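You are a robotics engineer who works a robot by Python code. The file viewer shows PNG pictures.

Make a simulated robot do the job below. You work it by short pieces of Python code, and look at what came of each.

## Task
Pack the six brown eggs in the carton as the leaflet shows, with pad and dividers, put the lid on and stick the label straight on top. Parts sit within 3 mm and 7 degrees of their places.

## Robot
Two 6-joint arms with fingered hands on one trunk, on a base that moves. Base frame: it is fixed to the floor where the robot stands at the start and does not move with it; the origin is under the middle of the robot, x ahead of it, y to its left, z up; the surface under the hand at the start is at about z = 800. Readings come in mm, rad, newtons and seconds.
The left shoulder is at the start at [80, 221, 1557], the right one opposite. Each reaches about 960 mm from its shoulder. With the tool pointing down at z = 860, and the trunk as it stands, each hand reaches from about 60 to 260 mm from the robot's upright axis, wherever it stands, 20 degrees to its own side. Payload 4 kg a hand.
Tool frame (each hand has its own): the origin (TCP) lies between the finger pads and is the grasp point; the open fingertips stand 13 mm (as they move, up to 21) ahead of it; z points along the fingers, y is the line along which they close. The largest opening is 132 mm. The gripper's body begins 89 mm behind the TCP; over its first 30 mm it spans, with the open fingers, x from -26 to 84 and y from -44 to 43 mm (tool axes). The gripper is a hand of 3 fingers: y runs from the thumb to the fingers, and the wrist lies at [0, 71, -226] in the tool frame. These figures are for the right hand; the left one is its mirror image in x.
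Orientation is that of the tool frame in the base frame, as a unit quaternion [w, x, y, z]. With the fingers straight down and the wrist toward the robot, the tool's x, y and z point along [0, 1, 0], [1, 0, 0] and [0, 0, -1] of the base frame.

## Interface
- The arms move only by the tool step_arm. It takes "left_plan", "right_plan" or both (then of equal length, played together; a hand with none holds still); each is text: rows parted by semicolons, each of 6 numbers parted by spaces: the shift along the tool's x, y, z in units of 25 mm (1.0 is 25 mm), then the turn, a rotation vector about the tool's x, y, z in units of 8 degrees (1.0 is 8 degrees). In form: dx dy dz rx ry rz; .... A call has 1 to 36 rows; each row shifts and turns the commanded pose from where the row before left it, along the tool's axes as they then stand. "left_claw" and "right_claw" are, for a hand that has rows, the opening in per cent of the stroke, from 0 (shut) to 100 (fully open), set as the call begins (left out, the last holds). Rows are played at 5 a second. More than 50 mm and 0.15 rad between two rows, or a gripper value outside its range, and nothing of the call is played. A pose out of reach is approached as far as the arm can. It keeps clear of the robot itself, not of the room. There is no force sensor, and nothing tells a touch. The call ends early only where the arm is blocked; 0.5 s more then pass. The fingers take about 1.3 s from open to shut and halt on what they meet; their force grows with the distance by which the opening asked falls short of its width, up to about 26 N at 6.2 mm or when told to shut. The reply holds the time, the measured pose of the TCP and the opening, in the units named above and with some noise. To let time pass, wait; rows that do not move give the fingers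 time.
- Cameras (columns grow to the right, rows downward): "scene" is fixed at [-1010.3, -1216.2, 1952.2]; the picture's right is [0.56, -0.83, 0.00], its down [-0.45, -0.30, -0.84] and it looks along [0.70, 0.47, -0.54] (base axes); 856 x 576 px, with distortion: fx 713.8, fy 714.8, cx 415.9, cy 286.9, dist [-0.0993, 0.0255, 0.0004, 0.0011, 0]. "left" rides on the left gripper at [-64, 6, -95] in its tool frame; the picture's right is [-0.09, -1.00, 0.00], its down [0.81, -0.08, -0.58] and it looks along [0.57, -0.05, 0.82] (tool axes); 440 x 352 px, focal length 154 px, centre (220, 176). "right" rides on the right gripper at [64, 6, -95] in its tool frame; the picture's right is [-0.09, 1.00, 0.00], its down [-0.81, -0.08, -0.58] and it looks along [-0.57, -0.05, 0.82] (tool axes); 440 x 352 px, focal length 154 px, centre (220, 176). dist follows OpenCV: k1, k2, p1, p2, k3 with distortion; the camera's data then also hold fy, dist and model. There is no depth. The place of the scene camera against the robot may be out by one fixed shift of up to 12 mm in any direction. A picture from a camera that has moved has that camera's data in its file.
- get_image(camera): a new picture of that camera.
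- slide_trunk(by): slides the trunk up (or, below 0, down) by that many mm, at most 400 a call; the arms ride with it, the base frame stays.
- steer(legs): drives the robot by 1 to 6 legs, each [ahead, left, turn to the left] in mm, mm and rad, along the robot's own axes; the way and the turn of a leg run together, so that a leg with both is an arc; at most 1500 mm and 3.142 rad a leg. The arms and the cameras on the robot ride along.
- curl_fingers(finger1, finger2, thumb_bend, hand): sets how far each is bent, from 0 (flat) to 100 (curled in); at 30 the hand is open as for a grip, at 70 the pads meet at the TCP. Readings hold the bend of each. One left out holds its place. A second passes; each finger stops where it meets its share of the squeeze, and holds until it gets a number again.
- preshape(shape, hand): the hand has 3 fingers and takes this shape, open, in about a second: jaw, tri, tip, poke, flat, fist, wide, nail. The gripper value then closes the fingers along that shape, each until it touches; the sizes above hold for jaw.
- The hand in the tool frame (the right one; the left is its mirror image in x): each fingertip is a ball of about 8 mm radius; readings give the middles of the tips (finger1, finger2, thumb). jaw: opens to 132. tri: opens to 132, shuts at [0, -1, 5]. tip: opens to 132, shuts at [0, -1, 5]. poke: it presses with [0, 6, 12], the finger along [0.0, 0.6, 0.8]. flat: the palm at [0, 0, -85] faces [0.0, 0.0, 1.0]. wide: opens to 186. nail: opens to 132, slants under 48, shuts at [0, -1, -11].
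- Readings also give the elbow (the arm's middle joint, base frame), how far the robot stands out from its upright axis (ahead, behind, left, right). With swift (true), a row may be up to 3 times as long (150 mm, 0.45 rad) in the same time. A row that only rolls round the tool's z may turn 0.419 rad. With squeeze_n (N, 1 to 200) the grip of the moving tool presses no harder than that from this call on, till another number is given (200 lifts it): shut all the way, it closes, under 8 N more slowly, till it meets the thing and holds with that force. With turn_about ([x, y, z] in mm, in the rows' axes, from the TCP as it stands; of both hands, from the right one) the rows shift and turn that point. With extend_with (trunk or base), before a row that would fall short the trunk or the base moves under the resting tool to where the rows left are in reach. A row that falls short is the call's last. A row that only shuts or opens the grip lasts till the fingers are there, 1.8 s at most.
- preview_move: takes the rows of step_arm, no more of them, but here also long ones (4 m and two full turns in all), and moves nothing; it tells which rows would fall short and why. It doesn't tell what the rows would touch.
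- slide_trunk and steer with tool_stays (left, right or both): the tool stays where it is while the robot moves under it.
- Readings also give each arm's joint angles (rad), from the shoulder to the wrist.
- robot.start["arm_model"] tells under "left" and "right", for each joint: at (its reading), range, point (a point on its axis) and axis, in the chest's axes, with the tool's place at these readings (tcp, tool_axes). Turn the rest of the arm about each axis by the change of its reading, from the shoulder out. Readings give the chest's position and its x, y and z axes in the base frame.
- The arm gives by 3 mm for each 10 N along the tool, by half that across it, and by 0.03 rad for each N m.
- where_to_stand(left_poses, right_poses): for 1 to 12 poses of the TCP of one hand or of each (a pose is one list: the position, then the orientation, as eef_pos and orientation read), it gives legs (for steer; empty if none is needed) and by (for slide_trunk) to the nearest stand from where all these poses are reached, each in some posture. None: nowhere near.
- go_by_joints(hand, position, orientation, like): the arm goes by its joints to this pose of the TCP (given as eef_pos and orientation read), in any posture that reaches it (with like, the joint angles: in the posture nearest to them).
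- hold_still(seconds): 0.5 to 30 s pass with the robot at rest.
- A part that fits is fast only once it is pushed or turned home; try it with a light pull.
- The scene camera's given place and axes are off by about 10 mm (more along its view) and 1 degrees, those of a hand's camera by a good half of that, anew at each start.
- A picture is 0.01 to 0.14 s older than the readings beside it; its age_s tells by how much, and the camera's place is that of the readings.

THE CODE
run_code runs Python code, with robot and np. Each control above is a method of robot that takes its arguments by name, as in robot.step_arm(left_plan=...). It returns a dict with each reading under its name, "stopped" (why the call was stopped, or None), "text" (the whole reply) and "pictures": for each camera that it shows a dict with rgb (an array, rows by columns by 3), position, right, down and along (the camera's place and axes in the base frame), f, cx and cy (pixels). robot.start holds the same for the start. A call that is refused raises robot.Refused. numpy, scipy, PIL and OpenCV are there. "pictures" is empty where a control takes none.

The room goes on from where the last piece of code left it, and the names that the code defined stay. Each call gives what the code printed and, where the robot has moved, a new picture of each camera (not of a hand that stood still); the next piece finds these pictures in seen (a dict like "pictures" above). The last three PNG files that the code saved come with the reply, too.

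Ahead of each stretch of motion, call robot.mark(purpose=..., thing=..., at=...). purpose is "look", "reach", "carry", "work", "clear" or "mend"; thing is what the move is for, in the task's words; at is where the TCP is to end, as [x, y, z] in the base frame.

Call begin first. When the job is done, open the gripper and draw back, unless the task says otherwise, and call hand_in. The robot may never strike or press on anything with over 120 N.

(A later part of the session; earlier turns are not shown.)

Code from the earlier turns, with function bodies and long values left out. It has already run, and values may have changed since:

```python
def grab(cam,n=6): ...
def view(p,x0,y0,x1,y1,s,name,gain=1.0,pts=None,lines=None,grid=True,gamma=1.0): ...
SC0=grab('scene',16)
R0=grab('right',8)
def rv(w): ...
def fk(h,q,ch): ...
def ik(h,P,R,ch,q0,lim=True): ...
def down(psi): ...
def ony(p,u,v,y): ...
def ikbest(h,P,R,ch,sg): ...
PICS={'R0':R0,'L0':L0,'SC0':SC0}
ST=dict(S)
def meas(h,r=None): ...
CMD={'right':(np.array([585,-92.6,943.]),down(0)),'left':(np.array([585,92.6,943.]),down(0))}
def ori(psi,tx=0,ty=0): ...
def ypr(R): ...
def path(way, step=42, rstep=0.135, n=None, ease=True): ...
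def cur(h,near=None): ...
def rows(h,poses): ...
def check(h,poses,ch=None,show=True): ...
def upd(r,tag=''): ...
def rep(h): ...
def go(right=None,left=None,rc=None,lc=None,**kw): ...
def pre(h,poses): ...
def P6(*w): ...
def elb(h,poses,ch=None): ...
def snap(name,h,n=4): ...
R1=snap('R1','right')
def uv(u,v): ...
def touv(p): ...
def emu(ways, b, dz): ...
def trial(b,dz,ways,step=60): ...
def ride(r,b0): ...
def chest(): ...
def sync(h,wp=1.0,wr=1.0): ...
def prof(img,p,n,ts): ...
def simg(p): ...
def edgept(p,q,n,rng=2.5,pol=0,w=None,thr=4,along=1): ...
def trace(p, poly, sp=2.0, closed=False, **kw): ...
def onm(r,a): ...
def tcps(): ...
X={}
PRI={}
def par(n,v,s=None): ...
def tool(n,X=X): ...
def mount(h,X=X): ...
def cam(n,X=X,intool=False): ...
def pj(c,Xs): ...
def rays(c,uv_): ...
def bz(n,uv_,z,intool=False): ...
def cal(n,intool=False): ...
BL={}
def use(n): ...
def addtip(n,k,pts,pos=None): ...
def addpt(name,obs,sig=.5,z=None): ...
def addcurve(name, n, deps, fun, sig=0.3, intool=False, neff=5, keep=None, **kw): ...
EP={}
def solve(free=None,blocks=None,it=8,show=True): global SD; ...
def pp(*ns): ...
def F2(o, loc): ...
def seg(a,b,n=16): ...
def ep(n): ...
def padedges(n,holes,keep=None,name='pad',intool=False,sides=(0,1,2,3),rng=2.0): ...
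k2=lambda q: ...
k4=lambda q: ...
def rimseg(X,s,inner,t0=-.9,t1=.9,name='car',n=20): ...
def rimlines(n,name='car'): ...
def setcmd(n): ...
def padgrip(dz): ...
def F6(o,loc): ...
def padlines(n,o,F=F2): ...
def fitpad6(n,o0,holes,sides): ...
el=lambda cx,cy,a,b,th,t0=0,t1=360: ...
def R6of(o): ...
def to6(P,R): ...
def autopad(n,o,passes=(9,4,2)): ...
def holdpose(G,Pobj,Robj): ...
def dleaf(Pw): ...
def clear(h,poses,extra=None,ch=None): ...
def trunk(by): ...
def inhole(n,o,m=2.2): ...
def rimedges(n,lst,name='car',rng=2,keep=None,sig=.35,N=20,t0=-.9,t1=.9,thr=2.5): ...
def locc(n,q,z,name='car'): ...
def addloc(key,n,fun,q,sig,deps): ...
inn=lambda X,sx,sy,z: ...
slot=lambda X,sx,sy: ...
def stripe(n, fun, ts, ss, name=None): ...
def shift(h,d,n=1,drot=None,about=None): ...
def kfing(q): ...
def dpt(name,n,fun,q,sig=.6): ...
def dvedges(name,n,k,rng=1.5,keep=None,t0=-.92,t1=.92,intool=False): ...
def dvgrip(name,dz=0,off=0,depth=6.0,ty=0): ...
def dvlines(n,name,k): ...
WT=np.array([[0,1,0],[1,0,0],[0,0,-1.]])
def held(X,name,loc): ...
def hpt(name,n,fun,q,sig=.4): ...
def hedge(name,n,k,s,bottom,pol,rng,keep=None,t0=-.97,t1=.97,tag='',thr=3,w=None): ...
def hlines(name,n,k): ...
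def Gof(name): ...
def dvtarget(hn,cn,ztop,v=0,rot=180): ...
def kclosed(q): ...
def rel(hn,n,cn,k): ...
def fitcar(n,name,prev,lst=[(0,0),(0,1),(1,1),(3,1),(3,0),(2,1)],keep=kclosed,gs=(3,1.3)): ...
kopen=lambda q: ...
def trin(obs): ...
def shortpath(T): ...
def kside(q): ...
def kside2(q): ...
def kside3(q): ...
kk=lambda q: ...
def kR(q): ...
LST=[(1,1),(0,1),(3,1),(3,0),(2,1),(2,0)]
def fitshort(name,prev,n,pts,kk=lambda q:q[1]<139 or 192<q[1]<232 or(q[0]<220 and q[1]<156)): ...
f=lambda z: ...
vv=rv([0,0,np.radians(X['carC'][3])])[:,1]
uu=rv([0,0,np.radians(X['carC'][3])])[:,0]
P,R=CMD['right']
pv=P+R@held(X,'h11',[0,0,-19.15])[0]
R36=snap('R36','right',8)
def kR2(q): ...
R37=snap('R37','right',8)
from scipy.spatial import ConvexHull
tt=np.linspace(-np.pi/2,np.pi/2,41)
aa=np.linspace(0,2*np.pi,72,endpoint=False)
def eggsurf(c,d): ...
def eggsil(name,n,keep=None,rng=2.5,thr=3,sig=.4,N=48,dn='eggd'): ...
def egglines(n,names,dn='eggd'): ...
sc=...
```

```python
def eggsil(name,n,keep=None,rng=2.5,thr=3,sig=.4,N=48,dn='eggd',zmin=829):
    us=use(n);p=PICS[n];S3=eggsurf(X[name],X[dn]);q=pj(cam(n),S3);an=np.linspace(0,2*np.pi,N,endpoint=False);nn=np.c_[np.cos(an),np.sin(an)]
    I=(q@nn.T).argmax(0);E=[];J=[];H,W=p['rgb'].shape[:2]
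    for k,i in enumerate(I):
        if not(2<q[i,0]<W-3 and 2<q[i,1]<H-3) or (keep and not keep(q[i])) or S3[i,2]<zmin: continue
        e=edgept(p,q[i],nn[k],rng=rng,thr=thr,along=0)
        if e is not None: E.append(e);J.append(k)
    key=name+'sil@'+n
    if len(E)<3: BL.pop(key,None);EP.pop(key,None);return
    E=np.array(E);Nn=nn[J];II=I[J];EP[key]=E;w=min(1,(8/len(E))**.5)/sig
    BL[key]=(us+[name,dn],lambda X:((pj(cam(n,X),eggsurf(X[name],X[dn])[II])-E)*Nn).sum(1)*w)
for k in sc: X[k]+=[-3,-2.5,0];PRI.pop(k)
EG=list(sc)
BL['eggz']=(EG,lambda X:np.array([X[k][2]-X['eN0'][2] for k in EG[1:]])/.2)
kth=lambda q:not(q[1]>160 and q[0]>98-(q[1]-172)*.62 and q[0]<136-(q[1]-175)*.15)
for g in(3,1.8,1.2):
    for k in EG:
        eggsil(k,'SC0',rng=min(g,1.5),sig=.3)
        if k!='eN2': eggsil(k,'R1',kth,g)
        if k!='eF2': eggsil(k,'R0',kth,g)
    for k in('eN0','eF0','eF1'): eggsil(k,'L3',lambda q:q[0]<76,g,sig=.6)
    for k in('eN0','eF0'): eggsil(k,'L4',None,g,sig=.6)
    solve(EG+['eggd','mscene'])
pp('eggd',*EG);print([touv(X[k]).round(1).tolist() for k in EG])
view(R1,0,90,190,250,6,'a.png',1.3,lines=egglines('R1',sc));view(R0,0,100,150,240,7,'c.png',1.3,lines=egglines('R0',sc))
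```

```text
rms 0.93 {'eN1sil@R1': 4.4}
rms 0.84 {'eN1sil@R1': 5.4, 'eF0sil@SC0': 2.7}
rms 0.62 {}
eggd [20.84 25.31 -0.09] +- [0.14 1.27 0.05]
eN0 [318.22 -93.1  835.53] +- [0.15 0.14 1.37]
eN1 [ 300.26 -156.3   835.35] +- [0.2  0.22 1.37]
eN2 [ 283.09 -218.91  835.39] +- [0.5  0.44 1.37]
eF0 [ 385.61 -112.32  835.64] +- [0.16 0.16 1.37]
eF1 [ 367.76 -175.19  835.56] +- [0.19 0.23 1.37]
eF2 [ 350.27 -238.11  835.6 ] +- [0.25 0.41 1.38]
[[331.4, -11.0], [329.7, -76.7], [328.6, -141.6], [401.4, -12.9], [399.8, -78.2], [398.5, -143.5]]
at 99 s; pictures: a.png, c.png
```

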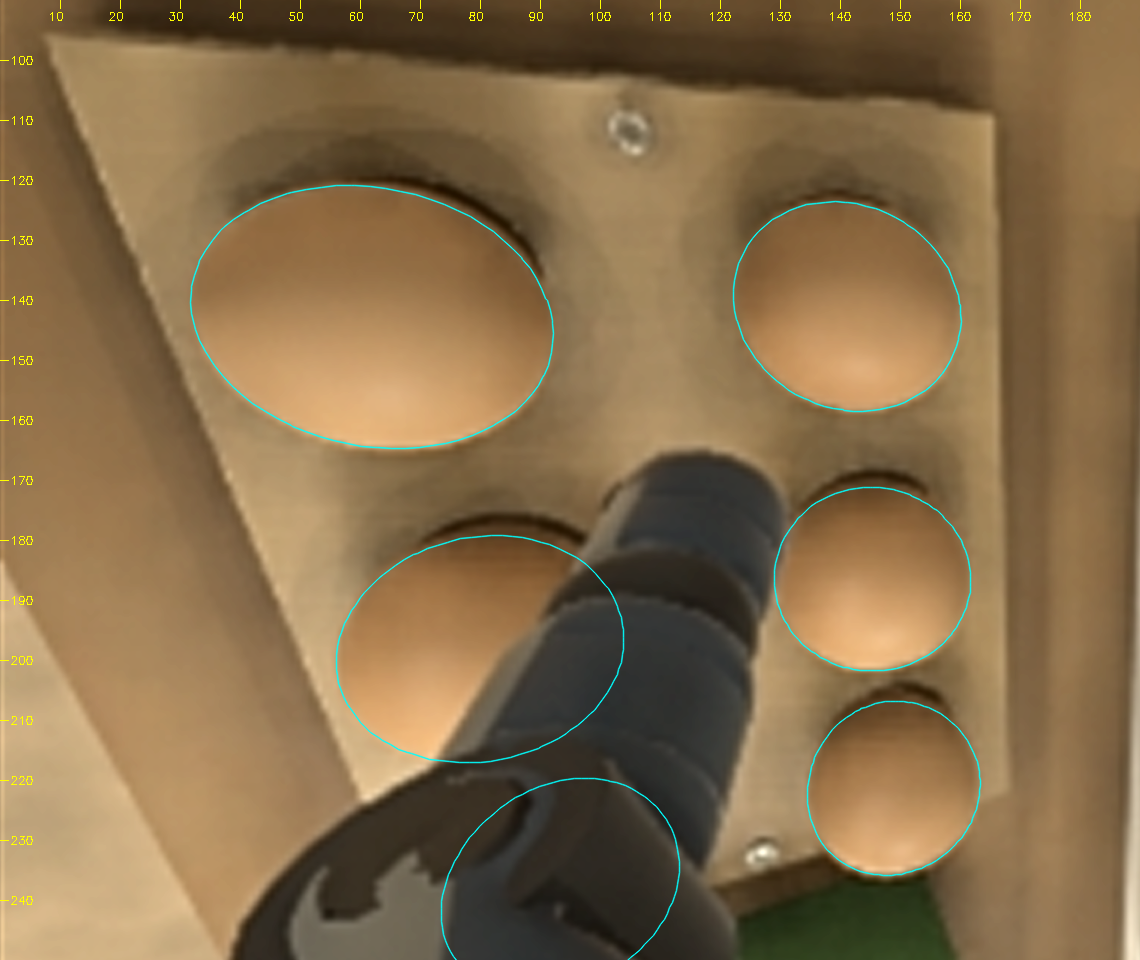

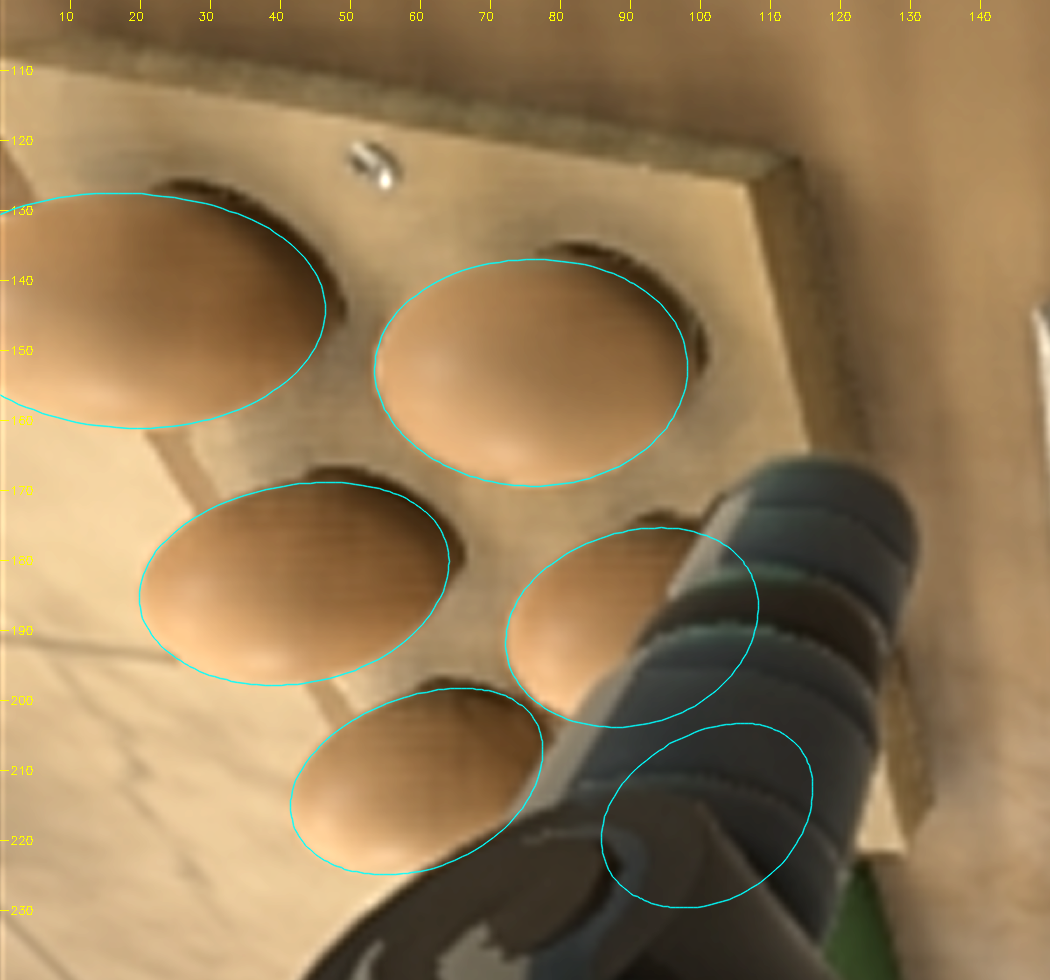

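```python
def truecmd(h):
    g=lambda s:np.array(robot.preview_move(**{h+'_plan':s})[h+' fingertips at the last pose, as now bent (base frame)']).mean(0)
    p0=g('0 0 0 0 0 0');ax=(g('150 0 0 0 0 0')-p0)/3750;ay=(g('0 150 0 0 0 0')-p0)/3750
    M=np.c_[ax,ay,np.cross(ax,ay)];u_,_,v_=np.linalg.svd(M);R=u_@v_
    return p0-R@np.mean(ST[h+'_fingertips'],0),R
tc=truecmd('right');print(tc[0],ypr(tc[1]),'book',cur('right'),'meas',meas('right')[0],ypr(meas('right')[1]))
CELL={'FR':(1,-1,158),'FM':(1,0,158),'FL':(1,1,158),'NR':(-1,-1,135),'NM':(-1,0,135),'NL':(-1,1,135)}
def caps(w,tx=0):
    y=w/2+8.2;out=[]
    for x,s,r_,z in((12,1,7.9,5.2),(-12,1,7.9,5.2),(0,-1,8.6,4.3)):
        a=np.array([x,s*y,z]);b=a+[0,s*12.4,-20.7];c=b+[0,s*11,-30]
        out+=[np.r_[a+(b-a)*t,r_+(1.2 if t>.8 else 0)] for t in np.linspace(0,1,8)]+[np.r_[b+(c-b)*t,r_+1.5] for t in np.linspace(0,1,6)]
    return np.array(out)
done=[]
for k,(i,j,th) in CELL.items():
    for w in(39,47):
        C=caps(w);R=down(th);P=np.array([i*24.25,j*48.5,843.3])-R@[0,1.6,0];pts=P+C[:,:3]@R.T
        g=[(np.linalg.norm((pts-e)*[1,1,21/23],axis=1)-21-C[:,3]).min().round(1) for e in done];print(k,w,g)
    done.append(np.array([i*24.25,j*48.5,835]))
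```

```text
Traceback (most recent call last):
  File "code84", line 7, in <module>
    tc=truecmd('right');print(tc[0],ypr(tc[1]),'book',cur('right'),'meas',meas('right')[0],ypr(meas('right')[1]))
  File "code84", line 4, in truecmd
    p0=g('0 0 0 0 0 0');ax=(g('150 0 0 0 0 0')-p0)/3750;ay=(g('0 150 0 0 0 0')-p0)/3750
                            ~^^^^^^^^^^^^^^^^^
  File "code84", line 3, in <lambda>
    g=lambda s:np.array(robot.preview_move(**{h+'_plan':s})[h+' fingertips at the last pose, as now bent (base frame)']).mean(0)
                        ~~~~~~~~~~~~~~~~~~^^^^^^^^^^^^^^^^^
Refused: 150.0 is not a number from -60 to 60
at 99 s; pictures: scene
```

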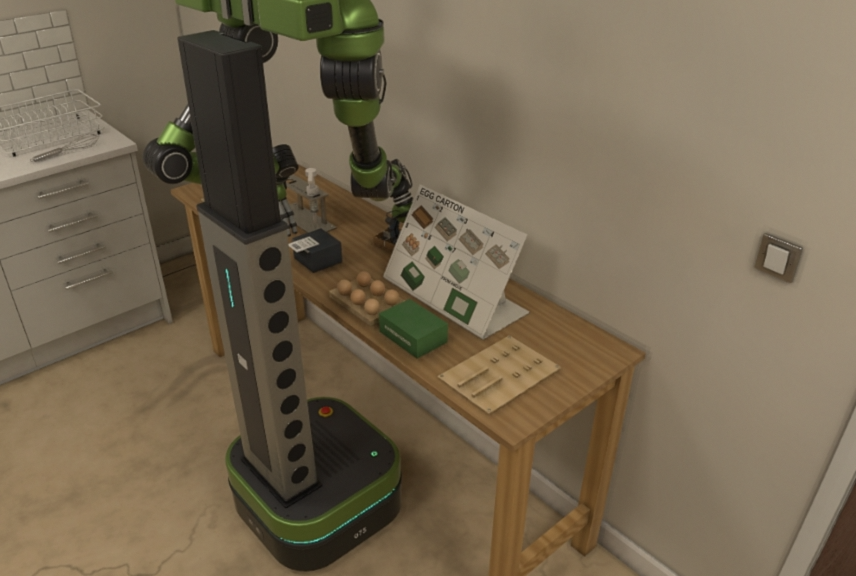

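```python
def truecmd(h):
    g=lambda s:np.array(robot.preview_move(**{h+'_plan':s})[h+' fingertips at the last pose, as now bent (base frame)']).mean(0)
    p0=g('0 0 0 0 0 0');ax=(g('40 0 0 0 0 0')-p0)/1000;ay=(g('0 40 0 0 0 0')-p0)/1000
    M=np.c_[ax,ay,np.cross(ax,ay)];u_,_,v_=np.linalg.svd(M);R=u_@v_
    return p0-R@np.mean(ST[h+'_fingertips'],0),R
tc=truecmd('right');print(tc[0],ypr(tc[1]),'book',np.array(cur('right')),'meas',meas('right')[0],ypr(meas('right')[1]))
CELL={'FR':(1,-1,158),'FM':(1,0,158),'FL':(1,1,158),'NR':(-1,-1,135),'NM':(-1,0,135),'NL':(-1,1,135)}
def caps(w,tx=0):
    y=w/2+8.2;out=[]
    for x,s,r_,z in((12,1,7.9,5.2),(-12,1,7.9,5.2),(0,-1,8.6,4.3)):
        a=np.array([x,s*y,z]);b=a+[0,s*12.4,-20.7];c=b+[0,s*11,-30]
        out+=[np.r_[a+(b-a)*t,r_+(1.2 if t>.8 else 0)] for t in np.linspace(0,1,8)]+[np.r_[b+(c-b)*t,r_+1.5] for t in np.linspace(0,1,6)]
    return np.array(out)
done=[]
for k,(i,j,th) in CELL.items():
    for w in(39,47):
        C=caps(w);R=down(th);P=np.array([i*24.25,j*48.5,843.3])-R@[0,1.6,0];pts=P+C[:,:3]@R.T
        g=[float((np.linalg.norm((pts-e)*[1,1,21/23],axis=1)-21-C[:,3]).min().round(1)) for e in done];print(k,w,g)
    done.append(np.array([i*24.25,j*48.5,835]))
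```

```text
[639.81 -67.84 825.35] [ 87.56 -10.08  -1.14] book [638.63 -68.93 825.73  87.44 -10.1   -0.81] meas [640.3 -67.2 826. ] [ 87.44 -10.23  -0.92]
FR 39 []
FR 47 []
FM 39 [16.9]
FM 47 [18.0]
FL 39 [60.7, 16.9]
FL 47 [60.5, 18.0]
NR 39 [5.2, 33.5, 62.4]
NR 47 [4.9, 35.3, 62.1]
NM 39 [4.0, 5.2, 33.5, 5.2]
NM 47 [0.9, 4.9, 35.3, 4.9]
NL 39 [42.6, 4.0, 5.2, 45.9, 5.2]
NL 47 [39.3, 0.9, 4.9, 44.6, 4.9]
at 99 s; pictures: scene
```

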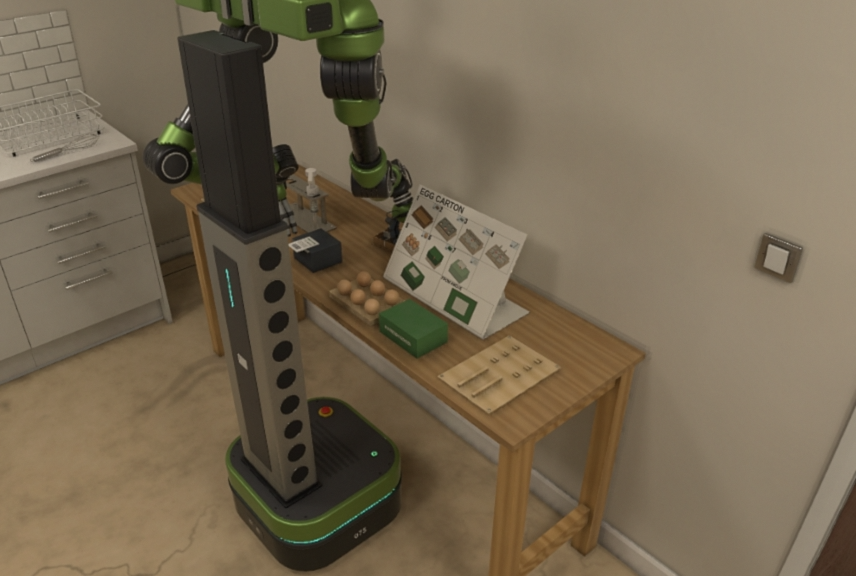

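```python
CMD['right']=tc
robot.mark(purpose='clear',thing='short divider',at=list(CMD['right'][0]+[0,0,30]))
r=go([CMD['right']],rc=9)
def egggrip(k,psi,z): return list(X[k][:2]-(down(psi)@[0,1.6,0])[:2])+[z,psi,0,0]
c0=cur('right',90)
hv=egggrip('eF0',140,882)
up=shift('right',[0,0,9])+shift('right',[0,0,26])
pr=path([[c0[0],c0[1],c0[2]+26]+c0[3:],uv(575,122)+[886,98,-8,0],uv(470,80)+[902,122,-2,0],hv],step=46,rstep=.145)
check('right',up+pr+[P6(*egggrip('eF0',140,846))]);clear('right',up+pr);t=robot.preview_move(right_plan=rows('right',up+pr))['text'];print(t)
if 'every row' in t:
    r=go(up)
    robot.mark(purpose='reach',thing='egg',at=egggrip('eF0',140,846.5)[:3])
    r=go(pr,rc=42);print(ST['right_fingertips'])
    R38=snap('R38','right',6);use('R38')
    view(R38,40,0,400,300,3.5,'a.png',1.3,lines=egglines('R38',EG))
```

```text
right t 99.9 meas [639.5 -67.3 826.1] [ 87.43 -10.23  -0.81] | meas-cmd [-0.31  0.54  0.75] [ 0.17  0.33 -0.07] | w 11.5 bend [67.0, 67.0, 67.0] q [-0.726, 0.4, 0.0, 0.909, -0.454, -1.573, -0.988] chest [169.6, -30.3, 1515.8] stopped None
right 12 0.41/5 0.36/5 0.31/5 0.24/5 0.20/5 0.19/5 0.20/5 0.23/5 0.29/5 0.38/5 0.41/5 0.49/5 [-1.19 -0.35  0.    1.79 -0.69 -1.52 -1.45]
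leaflet gap [42, 41, 43, 57, 46, 37, 39, 49, 58, 69, 72] wall gap 85.0
every row is in reach
right fingertips at the last pose, as now bent (base frame): [[369.0, -114.0, 877.0], [384.0, -95.0, 877.0], [398.0, -122.0, 878.0]]
right t 101.0 meas [640.2 -68.2 852.7] [ 87.44 -10.23  -0.92] | meas-cmd [ 0.39 -0.36  1.35] [ 0.16  0.21 -0.08] | w 11.8 bend [67.0, 67.0, 67.0] q [-0.724, 0.368, 0.0, 1.035, -0.456, -1.656, -1.031] chest [169.6, -30.3, 1515.9] stopped None
right t 103.9 meas [ 387.7 -112.4  883.5] [139.65   0.05  -0.1 ] | meas-cmd [0.87 0.95 1.5 ] [ 0.05 -0.1  -0.35] | w 55.3 bend [53.0, 53.0, 53.0] q [-1.201, -0.36, 0.0, 1.913, -0.696, -1.606, -1.499] chest [169.2, -31.6, 1516.9] stopped None
[[12.1, 35.8, 5.3], [-12.4, 35.9, 5.2], [0.5, -36.1, 4.0]]
at 104 s; pictures: scene, right, a.png
```

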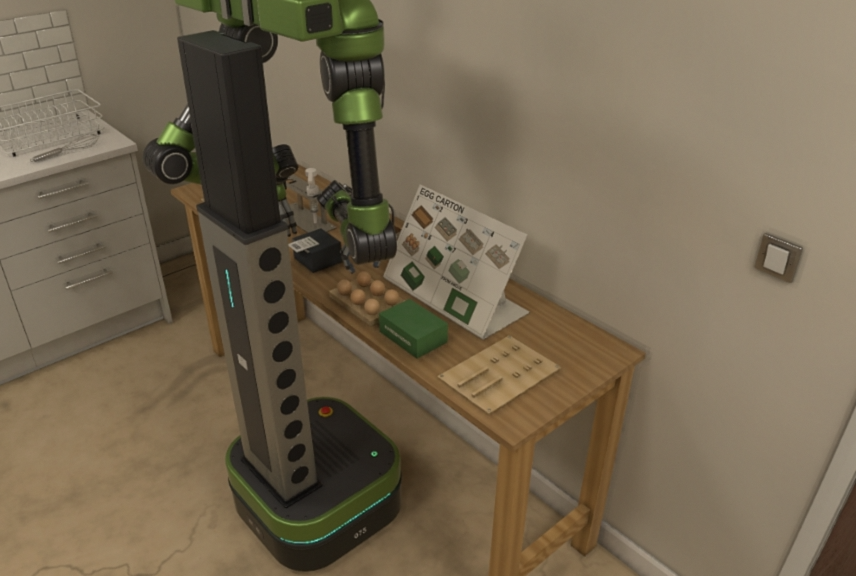

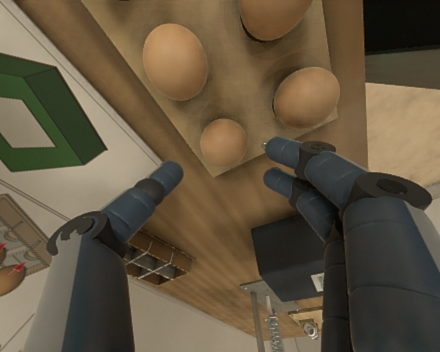

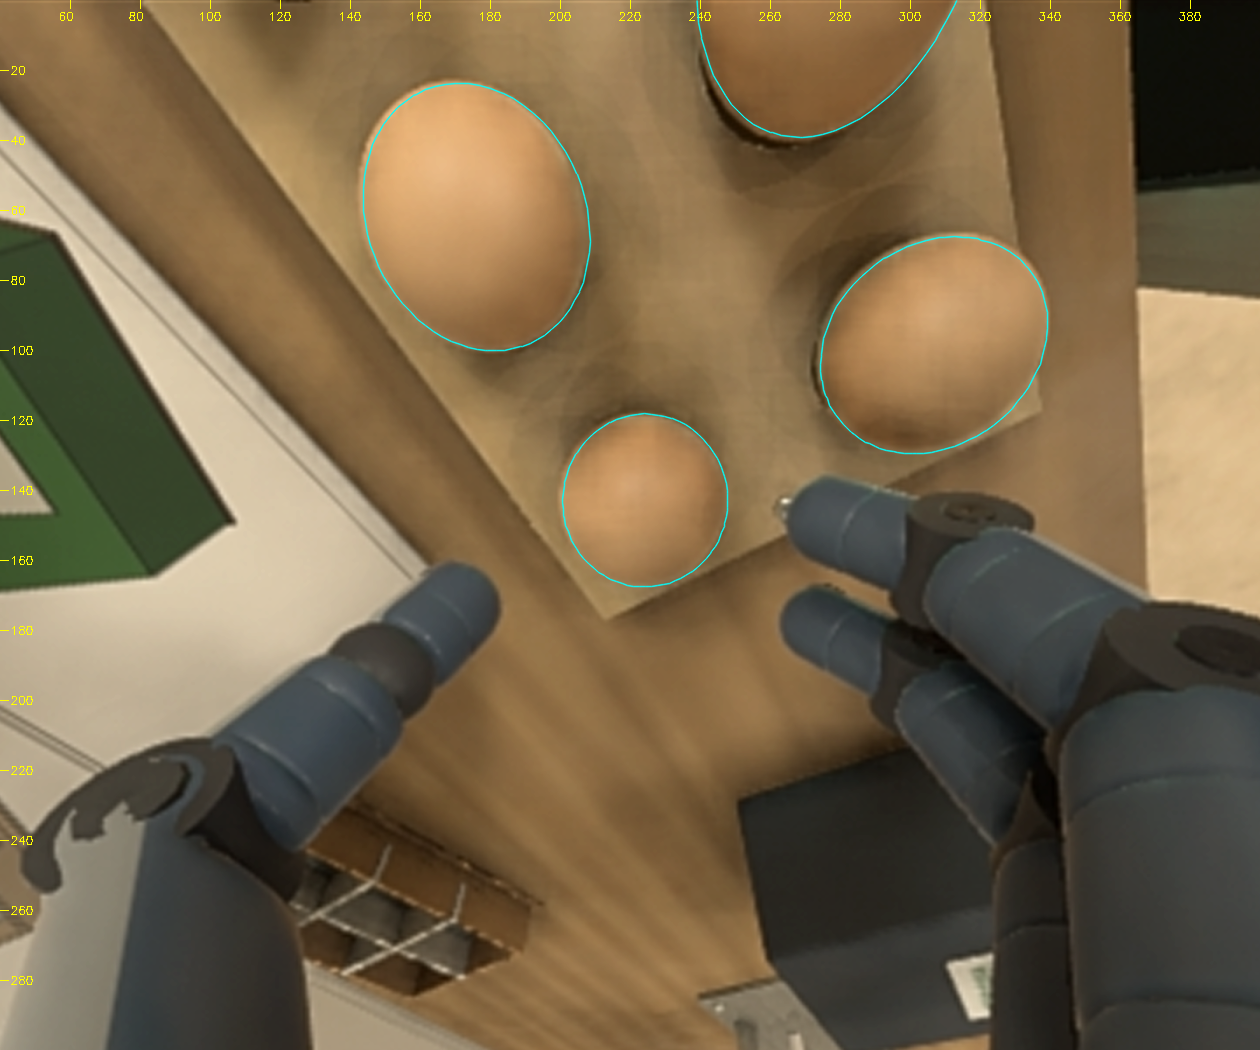

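```python
for g in(2,1.2):
    for k in('eF0','eF1','eN0','eN1'): eggsil(k,'R38',None,g,sig=.3,zmin=826)
    solve(EG+['eggd','dR38','dR0','dR1','mscene'])
pp('eggd','dR38',*EG)
d=X['eggd'];t=np.linspace(-1,1,401);rr=d[0]*np.sqrt(1-t*t)*(1-d[2]*t);print('widest',rr.max(),X['eF0'][2]+d[1]*t[rr.argmax()],'top',X['eF0'][2]+d[1])
def bias(n):
    P,R=tool(n);p,r=CMD[PICS[n]['h']];return P-p
b=bias('R38');print(b)
a=egggrip('eF0',140,846.3);a[:3]=np.array(a[:3])-b*[1,1,.5]
r=go(path([cur('right',140),a],step=16),rc=39)
r=go([CMD['right']],rc=0,squeeze_n=6);print(ST['right_fingertips'])
R39=snap('R39','right',6);use('R39')
view(R39,130,60,330,240,6,'a.png',1.3,lines=egglines('R39',['eF0']))
```

```text
rms 0.52 {}
rms 0.52 {}
eggd [20.98 25.75 -0.08] +- [0.11 0.87 0.04]
dR38 [-0.4   0.48 -0.14 -0.07  0.2  -0.66] +- [0.16 0.24 0.29 0.89 0.89 0.82]
eN0 [317.83 -93.47 835.44] +- [0.18 0.21 1.  ]
eN1 [ 300.61 -156.13  835.38] +- [0.22 0.26 1.01]
eN2 [ 282.83 -219.24  835.36] +- [0.53 0.5  1.  ]
eF0 [ 385.62 -112.39  835.54] +- [0.16 0.21 0.99]
eF1 [ 367.68 -175.27  835.47] +- [0.17 0.27 0.99]
eF2 [ 350.19 -238.19  835.5 ] +- [0.3  0.47 1.01]
widest 21.048052181070315 837.4675049840913 top 861.289093376178
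[0.56 0.84 1.7 ]
right t 105.0 meas [ 386.9 -114.2  846.1] [139.65  -0.     0.  ] | meas-cmd [0.61 0.06 0.65] [ 0.    0.   -0.35] | w 51.2 bend [55.0, 55.0, 54.0] q [-1.204, -0.347, 0.0, 1.792, -0.696, -1.524, -1.428] chest [169.2, -31.6, 1516.9] stopped None
right t 106.4 meas [ 386.9 -114.3  846.1] [139.65  -0.     0.  ] | meas-cmd [ 0.61 -0.04  0.65] [ 0.    0.   -0.35] | w 35.1 bend [60.0, 60.0, 59.0] q [-1.203, -0.347, 0.0, 1.792, -0.696, -1.524, -1.428] chest [169.3, -31.6, 1516.8] stopped None
[[11.9, 24.1, 4.8], [-12.1, 25.6, 4.8], [-0.4, -27.1, 4.7]]
at 106 s; pictures: scene, right, a.png
```

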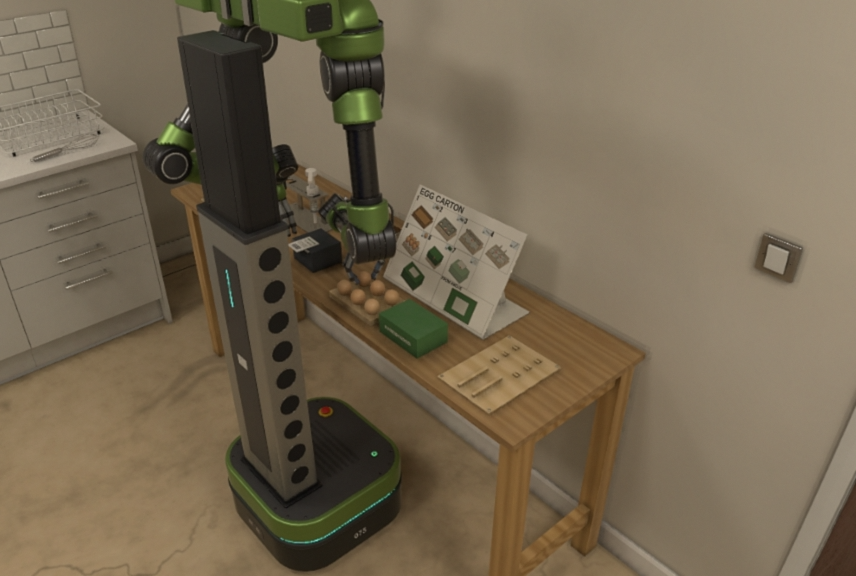

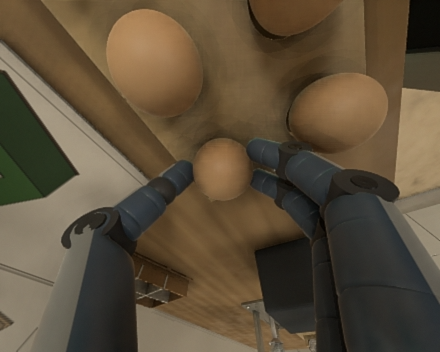

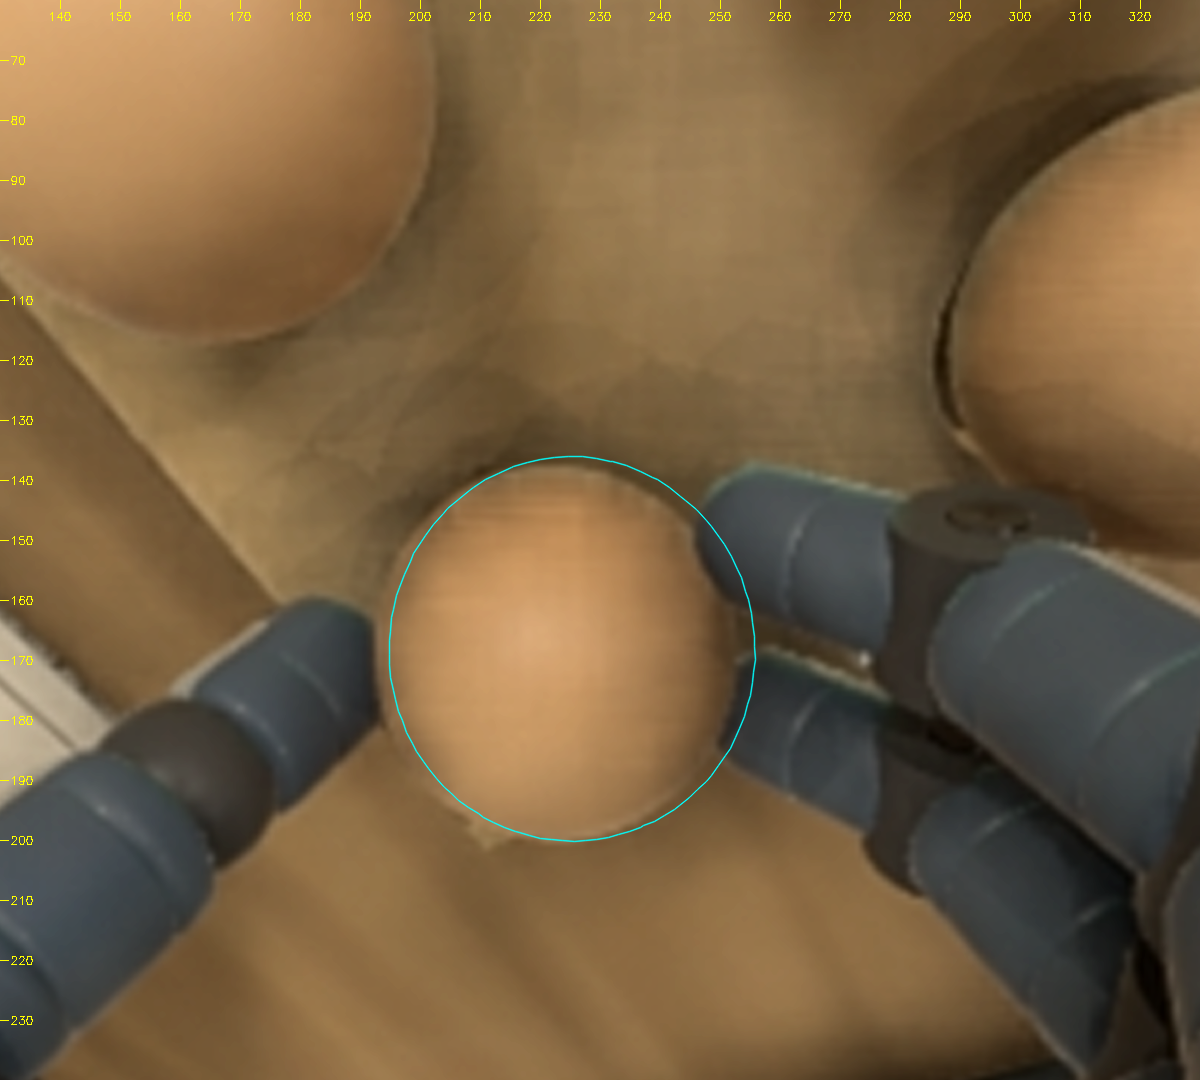

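```python
robot.mark(purpose='carry',thing='egg',at=[686,-97,843])
c0=cur('right',140)
pr=shift('right',[0,0,7])+shift('right',[0,0,25])+shift('right',[0,0,50])+shift('right',[3,8,68])
r=go(pr);print(ST['right_fingertips'])
R40=snap('R40','right',6);use('R40');SC8=grab('scene',12);PICS['SC8']=SC8;L6=snap('L6','left',6);use('L6')
view(R40,130,60,330,240,5,'a.png',1.3);view(SC8,335,230,395,300,14,'b.png',1.6);view(L6,0,80,160,260,5,'c.png',1.4)
```

```text
right t 107.8 meas [ 390.9 -105.4  913.9] [139.65   0.05  -0.1 ] | meas-cmd [1.61 0.86 0.45] [ 0.05 -0.1  -0.35] | w 34.3 bend [61.0, 60.0, 59.0] q [-1.211, -0.351, 0.0, 1.998, -0.7, -1.682, -1.552] chest [169.6, -31.1, 1516.8] stopped None
[[11.5, 22.3, 5.5], [-12.1, 25.6, 4.8], [-0.4, -27.1, 4.7]]
at 108 s; pictures: scene, right, a.png, b.png, c.png
```

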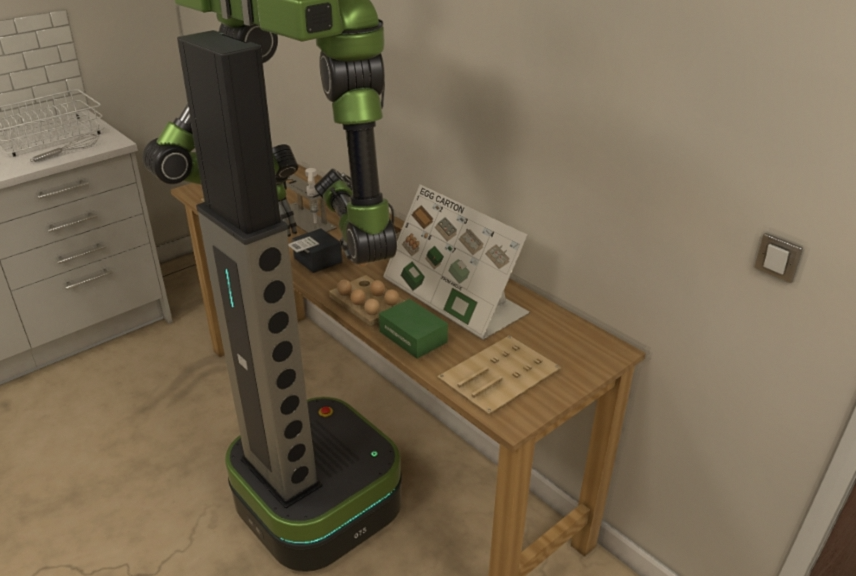

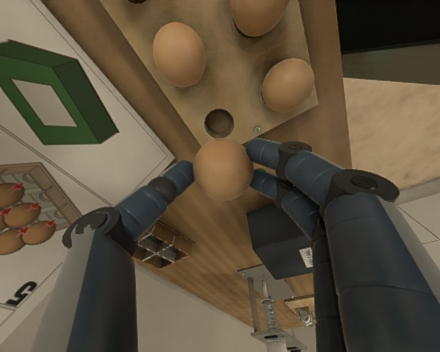

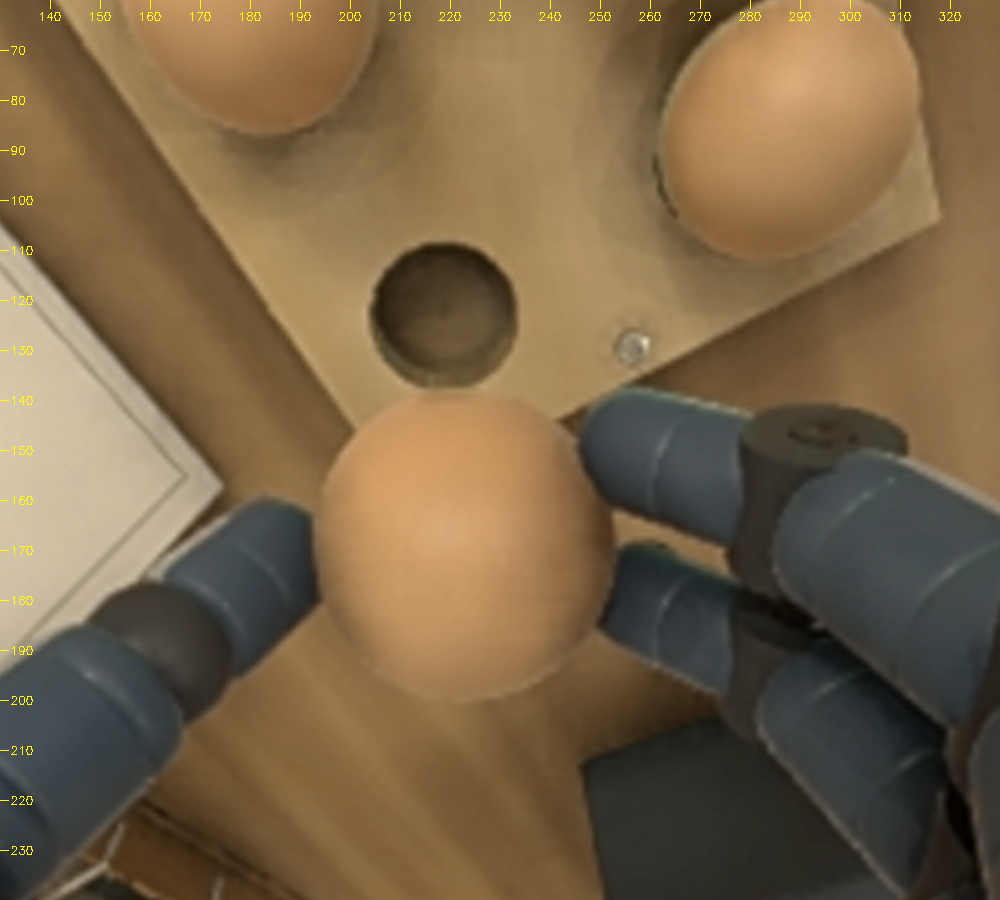

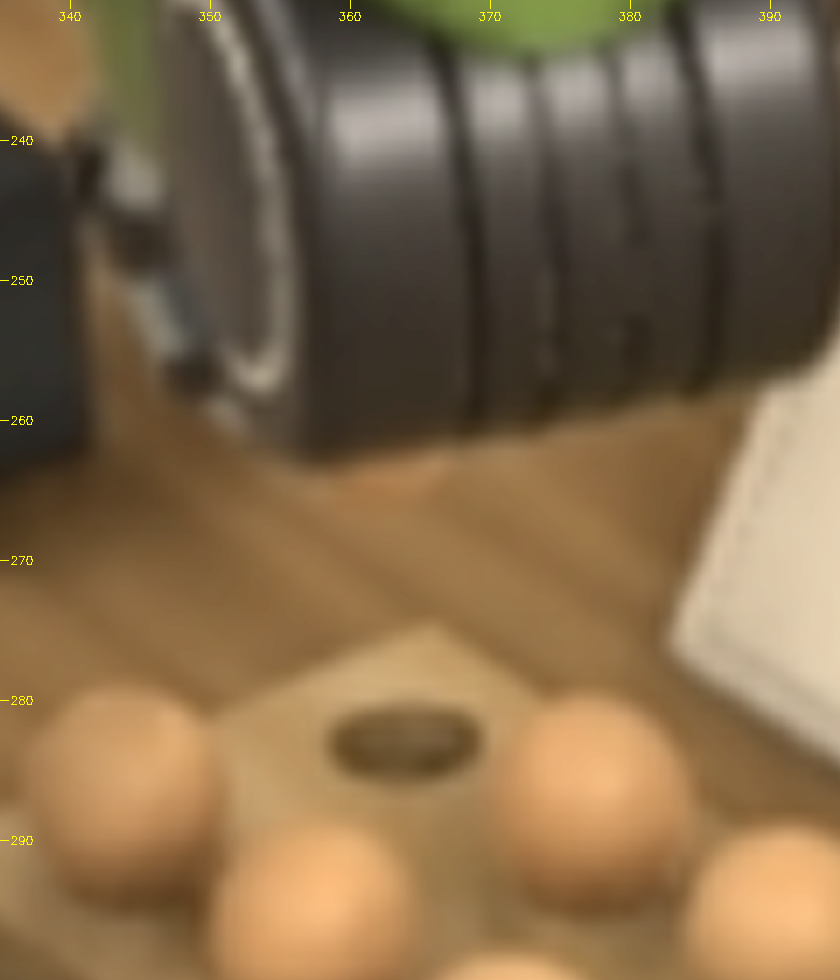

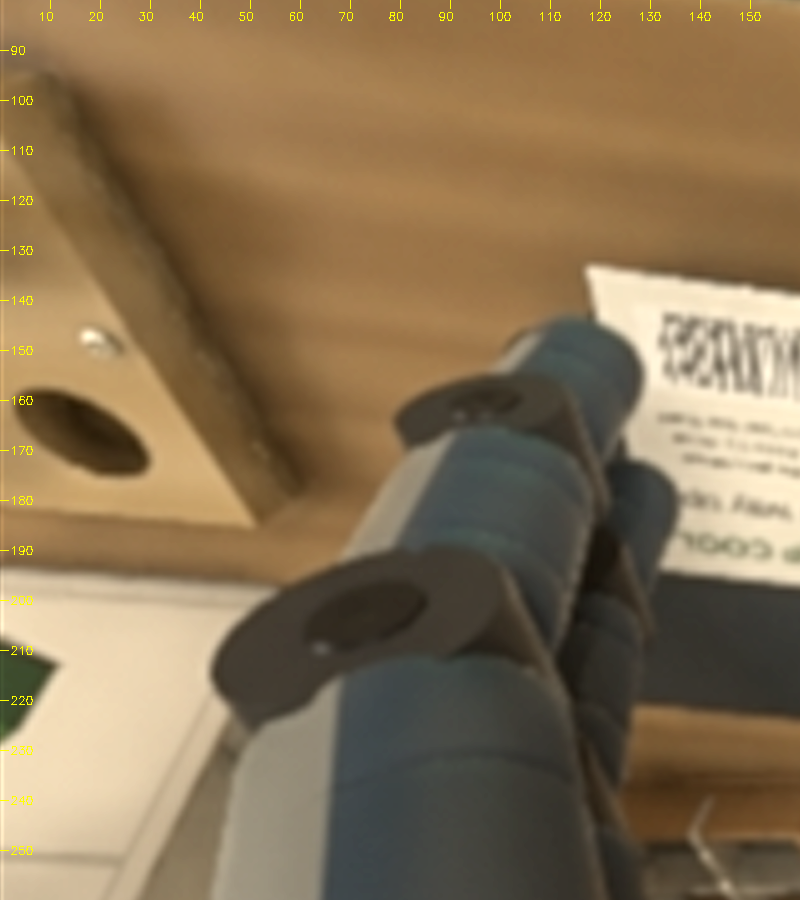

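```python
hp=trace(R40,el(218.7,123,14.5,14.7,0),2,rng=2,along=0);hp3=bz('R40',hp,819.5);cc=hp3.mean(0);print('hole',cc,np.linalg.norm(hp3-cc,axis=1).mean())
def egghand(name,n,keep=None,init=None,rngs=(3,1.3)):
    par(name,init if init is not None else [0,0,-10.5],[3,3,1.0]);p=PICS[n];c=cam(n,X,True);an=np.linspace(0,2*np.pi,48,endpoint=False);nn=np.c_[np.cos(an),np.sin(an)]
    surf=lambda X:eggsurf(X[name],X['eggd'])@WT.T
    for g in rngs:
        q=pj(c,surf(X));I=(q@nn.T).argmax(0);E=[];J=[]
        for k,i in enumerate(I):
            if (q[i,0]>241 and q[i,1]<165) or (keep and not keep(q[i])): continue
            e=edgept(p,q[i],nn[k],rng=g,thr=2.5,along=0)
            if e is not None: E.append(e);J.append(k)
        E=np.array(E);Nn=nn[J];II=I[J];EP[name+'@'+n]=E
        BL[name+'@'+n]=([name],lambda X,E=E,Nn=Nn,II=II:((pj(c,surf(X)[II])-E)*Nn).sum(1)*1.2)
        solve([name],show=False)
    print(name,X[name],SD[name],len(E),np.std(BL[name+'@'+n][1](X)).round(2))
    q=pj(c,surf(X));h=ConvexHull(q).vertices;return [q[np.r_[h,h[:1]]]]
L=egghand('he0','R40');view(R40,170,120,280,220,8,'a.png',1.3,lines=L,pts=EP['he0@R40'])
P,R=tool('R40');ec=P+R@WT@X['he0'];print(ec)
for b in(25.75,28,30,32):
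    print(b,pj(cam('SC8'),eggsurf(ec+[0,0,2],[21,b+2,0]))[:,1].max())
par('carM',np.mean([X[k] for k in('carG','carH','carI','carF')],0));print(X['carM'])
def cellpose(k,z,hn,cn='carM'):
    i,j,th=CELL[k];psi=th+X[cn][3];c=F2(X[cn],[i*24.25,j*48.5,0])[0]-down(psi)@WT@X[hn];return [c[0],c[1],z,psi,0,0]
T=cellpose('FR',885,'he0')
pr=path([cur('right',140),uv(470,85)+[915,145,0,0],uv(600,125)+[905,150,0,0],T],step=44)
check('right',pr+[P6(*cellpose('FR',843,'he0'))]);clear('right',pr+[P6(*cellpose('FR',843,'he0'))]);pre('right',pr)
```

```text
hole [ 389.49 -110.99  819.5 ] 16.85536688222121
he0 [  0.13  -1.96 -10.69] [0.15 0.29 0.37] 39 0.52
[ 391.63 -104.12  903.75]
25.75 266.1790058697719
28 266.79123900693054
30 267.3349006432596
32 267.87804933825043
[665.93 -45.7  829.29  -6.04]
right 11 0.34/5 0.35/5 0.39/5 0.46/5 0.53/5 0.61/5 0.69/5 0.78/5 0.86/5 0.88/5 1.00/5 [-0.69  0.31  0.    1.07 -0.64 -1.01 -1.97]
leaflet gap [80, 67, 63, 60, 70, 45, 34, 24, 33, 39, 31] wall gap 13.0
every row is in reach
right fingertips at the last pose, as now bent (base frame): [[659.0, -98.0, 880.0], [668.0, -76.0, 880.0], [708.0, -111.0, 881.0]]
at 108 s; pictures: scene, a.png
```

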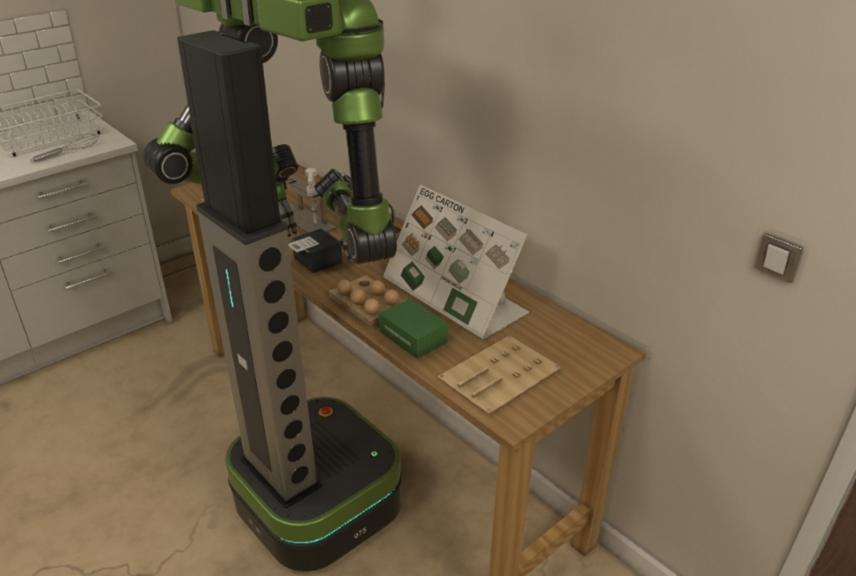

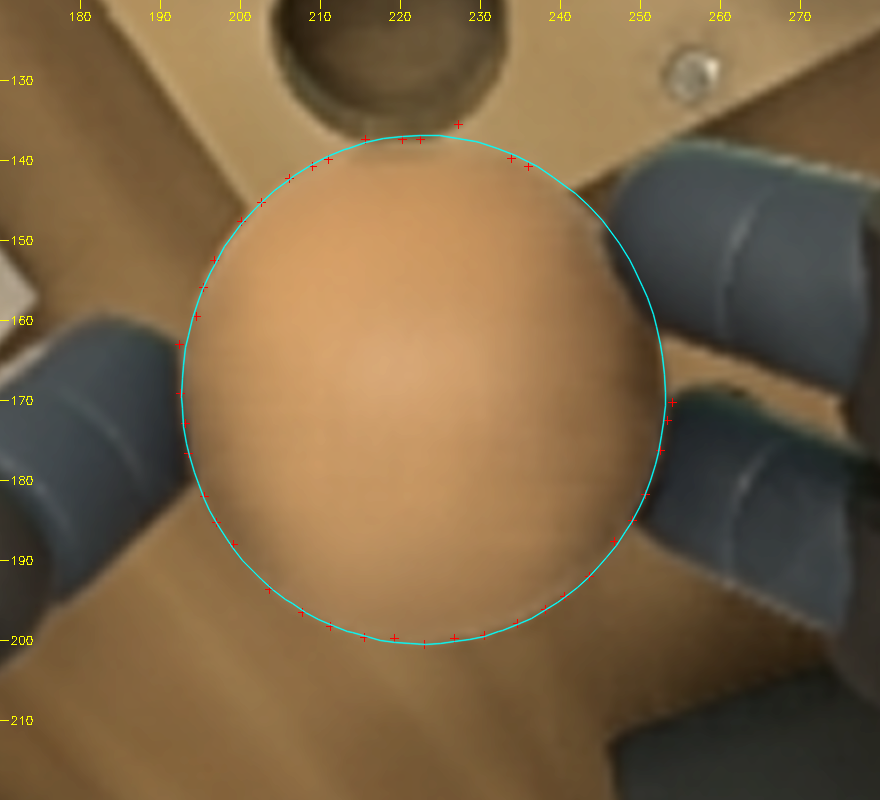

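```python
import inspect
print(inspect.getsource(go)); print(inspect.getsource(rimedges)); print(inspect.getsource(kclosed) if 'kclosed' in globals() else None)
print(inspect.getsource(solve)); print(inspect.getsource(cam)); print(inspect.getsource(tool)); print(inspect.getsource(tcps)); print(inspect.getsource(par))
T=cellpose('FR',885,'he0');print(T, cur('right',140), len(pr))
pre('right',pr)
```

```text
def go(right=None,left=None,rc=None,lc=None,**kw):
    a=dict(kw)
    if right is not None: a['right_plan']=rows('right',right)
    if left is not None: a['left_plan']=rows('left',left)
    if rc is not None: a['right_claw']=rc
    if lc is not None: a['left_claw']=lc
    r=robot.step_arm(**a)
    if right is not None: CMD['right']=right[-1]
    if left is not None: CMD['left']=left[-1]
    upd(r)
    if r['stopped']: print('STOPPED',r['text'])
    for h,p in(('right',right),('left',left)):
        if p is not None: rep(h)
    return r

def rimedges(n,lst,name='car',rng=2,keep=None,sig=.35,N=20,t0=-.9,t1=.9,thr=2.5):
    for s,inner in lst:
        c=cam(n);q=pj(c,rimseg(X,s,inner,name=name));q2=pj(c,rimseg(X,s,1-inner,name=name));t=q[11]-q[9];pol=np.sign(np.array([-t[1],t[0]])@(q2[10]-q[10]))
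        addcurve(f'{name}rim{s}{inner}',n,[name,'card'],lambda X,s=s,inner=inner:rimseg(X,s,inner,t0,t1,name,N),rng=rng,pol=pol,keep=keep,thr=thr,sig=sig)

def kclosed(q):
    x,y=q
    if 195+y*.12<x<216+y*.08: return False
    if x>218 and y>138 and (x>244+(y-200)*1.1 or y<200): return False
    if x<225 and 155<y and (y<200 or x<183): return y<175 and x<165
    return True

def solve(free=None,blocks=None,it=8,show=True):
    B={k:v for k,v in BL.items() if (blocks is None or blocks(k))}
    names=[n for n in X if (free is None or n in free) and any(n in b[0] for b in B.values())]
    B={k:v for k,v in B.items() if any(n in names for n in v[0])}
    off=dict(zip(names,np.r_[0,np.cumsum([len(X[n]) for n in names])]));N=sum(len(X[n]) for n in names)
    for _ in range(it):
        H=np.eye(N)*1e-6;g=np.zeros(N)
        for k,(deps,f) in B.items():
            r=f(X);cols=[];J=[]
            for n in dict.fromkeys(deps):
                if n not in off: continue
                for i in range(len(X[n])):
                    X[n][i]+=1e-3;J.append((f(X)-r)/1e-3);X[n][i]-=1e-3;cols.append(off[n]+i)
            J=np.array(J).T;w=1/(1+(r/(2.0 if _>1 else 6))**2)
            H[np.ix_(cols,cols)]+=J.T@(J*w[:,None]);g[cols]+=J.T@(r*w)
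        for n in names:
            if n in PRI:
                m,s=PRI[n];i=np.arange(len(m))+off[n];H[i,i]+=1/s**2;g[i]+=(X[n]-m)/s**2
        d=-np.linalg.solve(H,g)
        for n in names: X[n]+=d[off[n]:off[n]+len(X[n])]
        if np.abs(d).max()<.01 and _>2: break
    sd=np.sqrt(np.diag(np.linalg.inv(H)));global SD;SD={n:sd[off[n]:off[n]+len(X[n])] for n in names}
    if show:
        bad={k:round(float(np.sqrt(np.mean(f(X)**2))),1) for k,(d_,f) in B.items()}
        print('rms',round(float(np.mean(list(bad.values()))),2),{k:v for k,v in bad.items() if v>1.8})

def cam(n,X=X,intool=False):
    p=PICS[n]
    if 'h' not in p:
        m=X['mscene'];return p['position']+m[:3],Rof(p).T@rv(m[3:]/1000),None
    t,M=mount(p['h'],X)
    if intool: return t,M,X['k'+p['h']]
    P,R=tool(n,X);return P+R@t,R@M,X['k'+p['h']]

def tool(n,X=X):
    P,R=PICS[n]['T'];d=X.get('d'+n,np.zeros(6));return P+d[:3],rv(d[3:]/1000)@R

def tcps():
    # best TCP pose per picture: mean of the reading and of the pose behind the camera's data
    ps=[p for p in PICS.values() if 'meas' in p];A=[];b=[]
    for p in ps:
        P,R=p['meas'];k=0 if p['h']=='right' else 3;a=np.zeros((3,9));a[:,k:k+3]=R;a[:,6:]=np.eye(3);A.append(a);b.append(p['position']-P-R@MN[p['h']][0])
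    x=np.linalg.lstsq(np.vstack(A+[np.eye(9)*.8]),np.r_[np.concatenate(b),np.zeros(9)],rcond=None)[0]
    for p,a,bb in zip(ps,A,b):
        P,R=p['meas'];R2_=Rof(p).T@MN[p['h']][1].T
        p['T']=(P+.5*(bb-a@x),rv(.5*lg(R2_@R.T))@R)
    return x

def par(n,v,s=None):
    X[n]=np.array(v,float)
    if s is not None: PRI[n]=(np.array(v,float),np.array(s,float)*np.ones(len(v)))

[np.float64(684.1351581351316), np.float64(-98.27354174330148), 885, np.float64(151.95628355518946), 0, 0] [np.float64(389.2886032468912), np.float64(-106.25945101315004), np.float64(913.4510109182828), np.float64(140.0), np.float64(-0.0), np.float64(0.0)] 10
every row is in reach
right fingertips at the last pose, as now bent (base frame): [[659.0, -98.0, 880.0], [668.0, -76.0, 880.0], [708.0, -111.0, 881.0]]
at 108 s; pictures: scene
```

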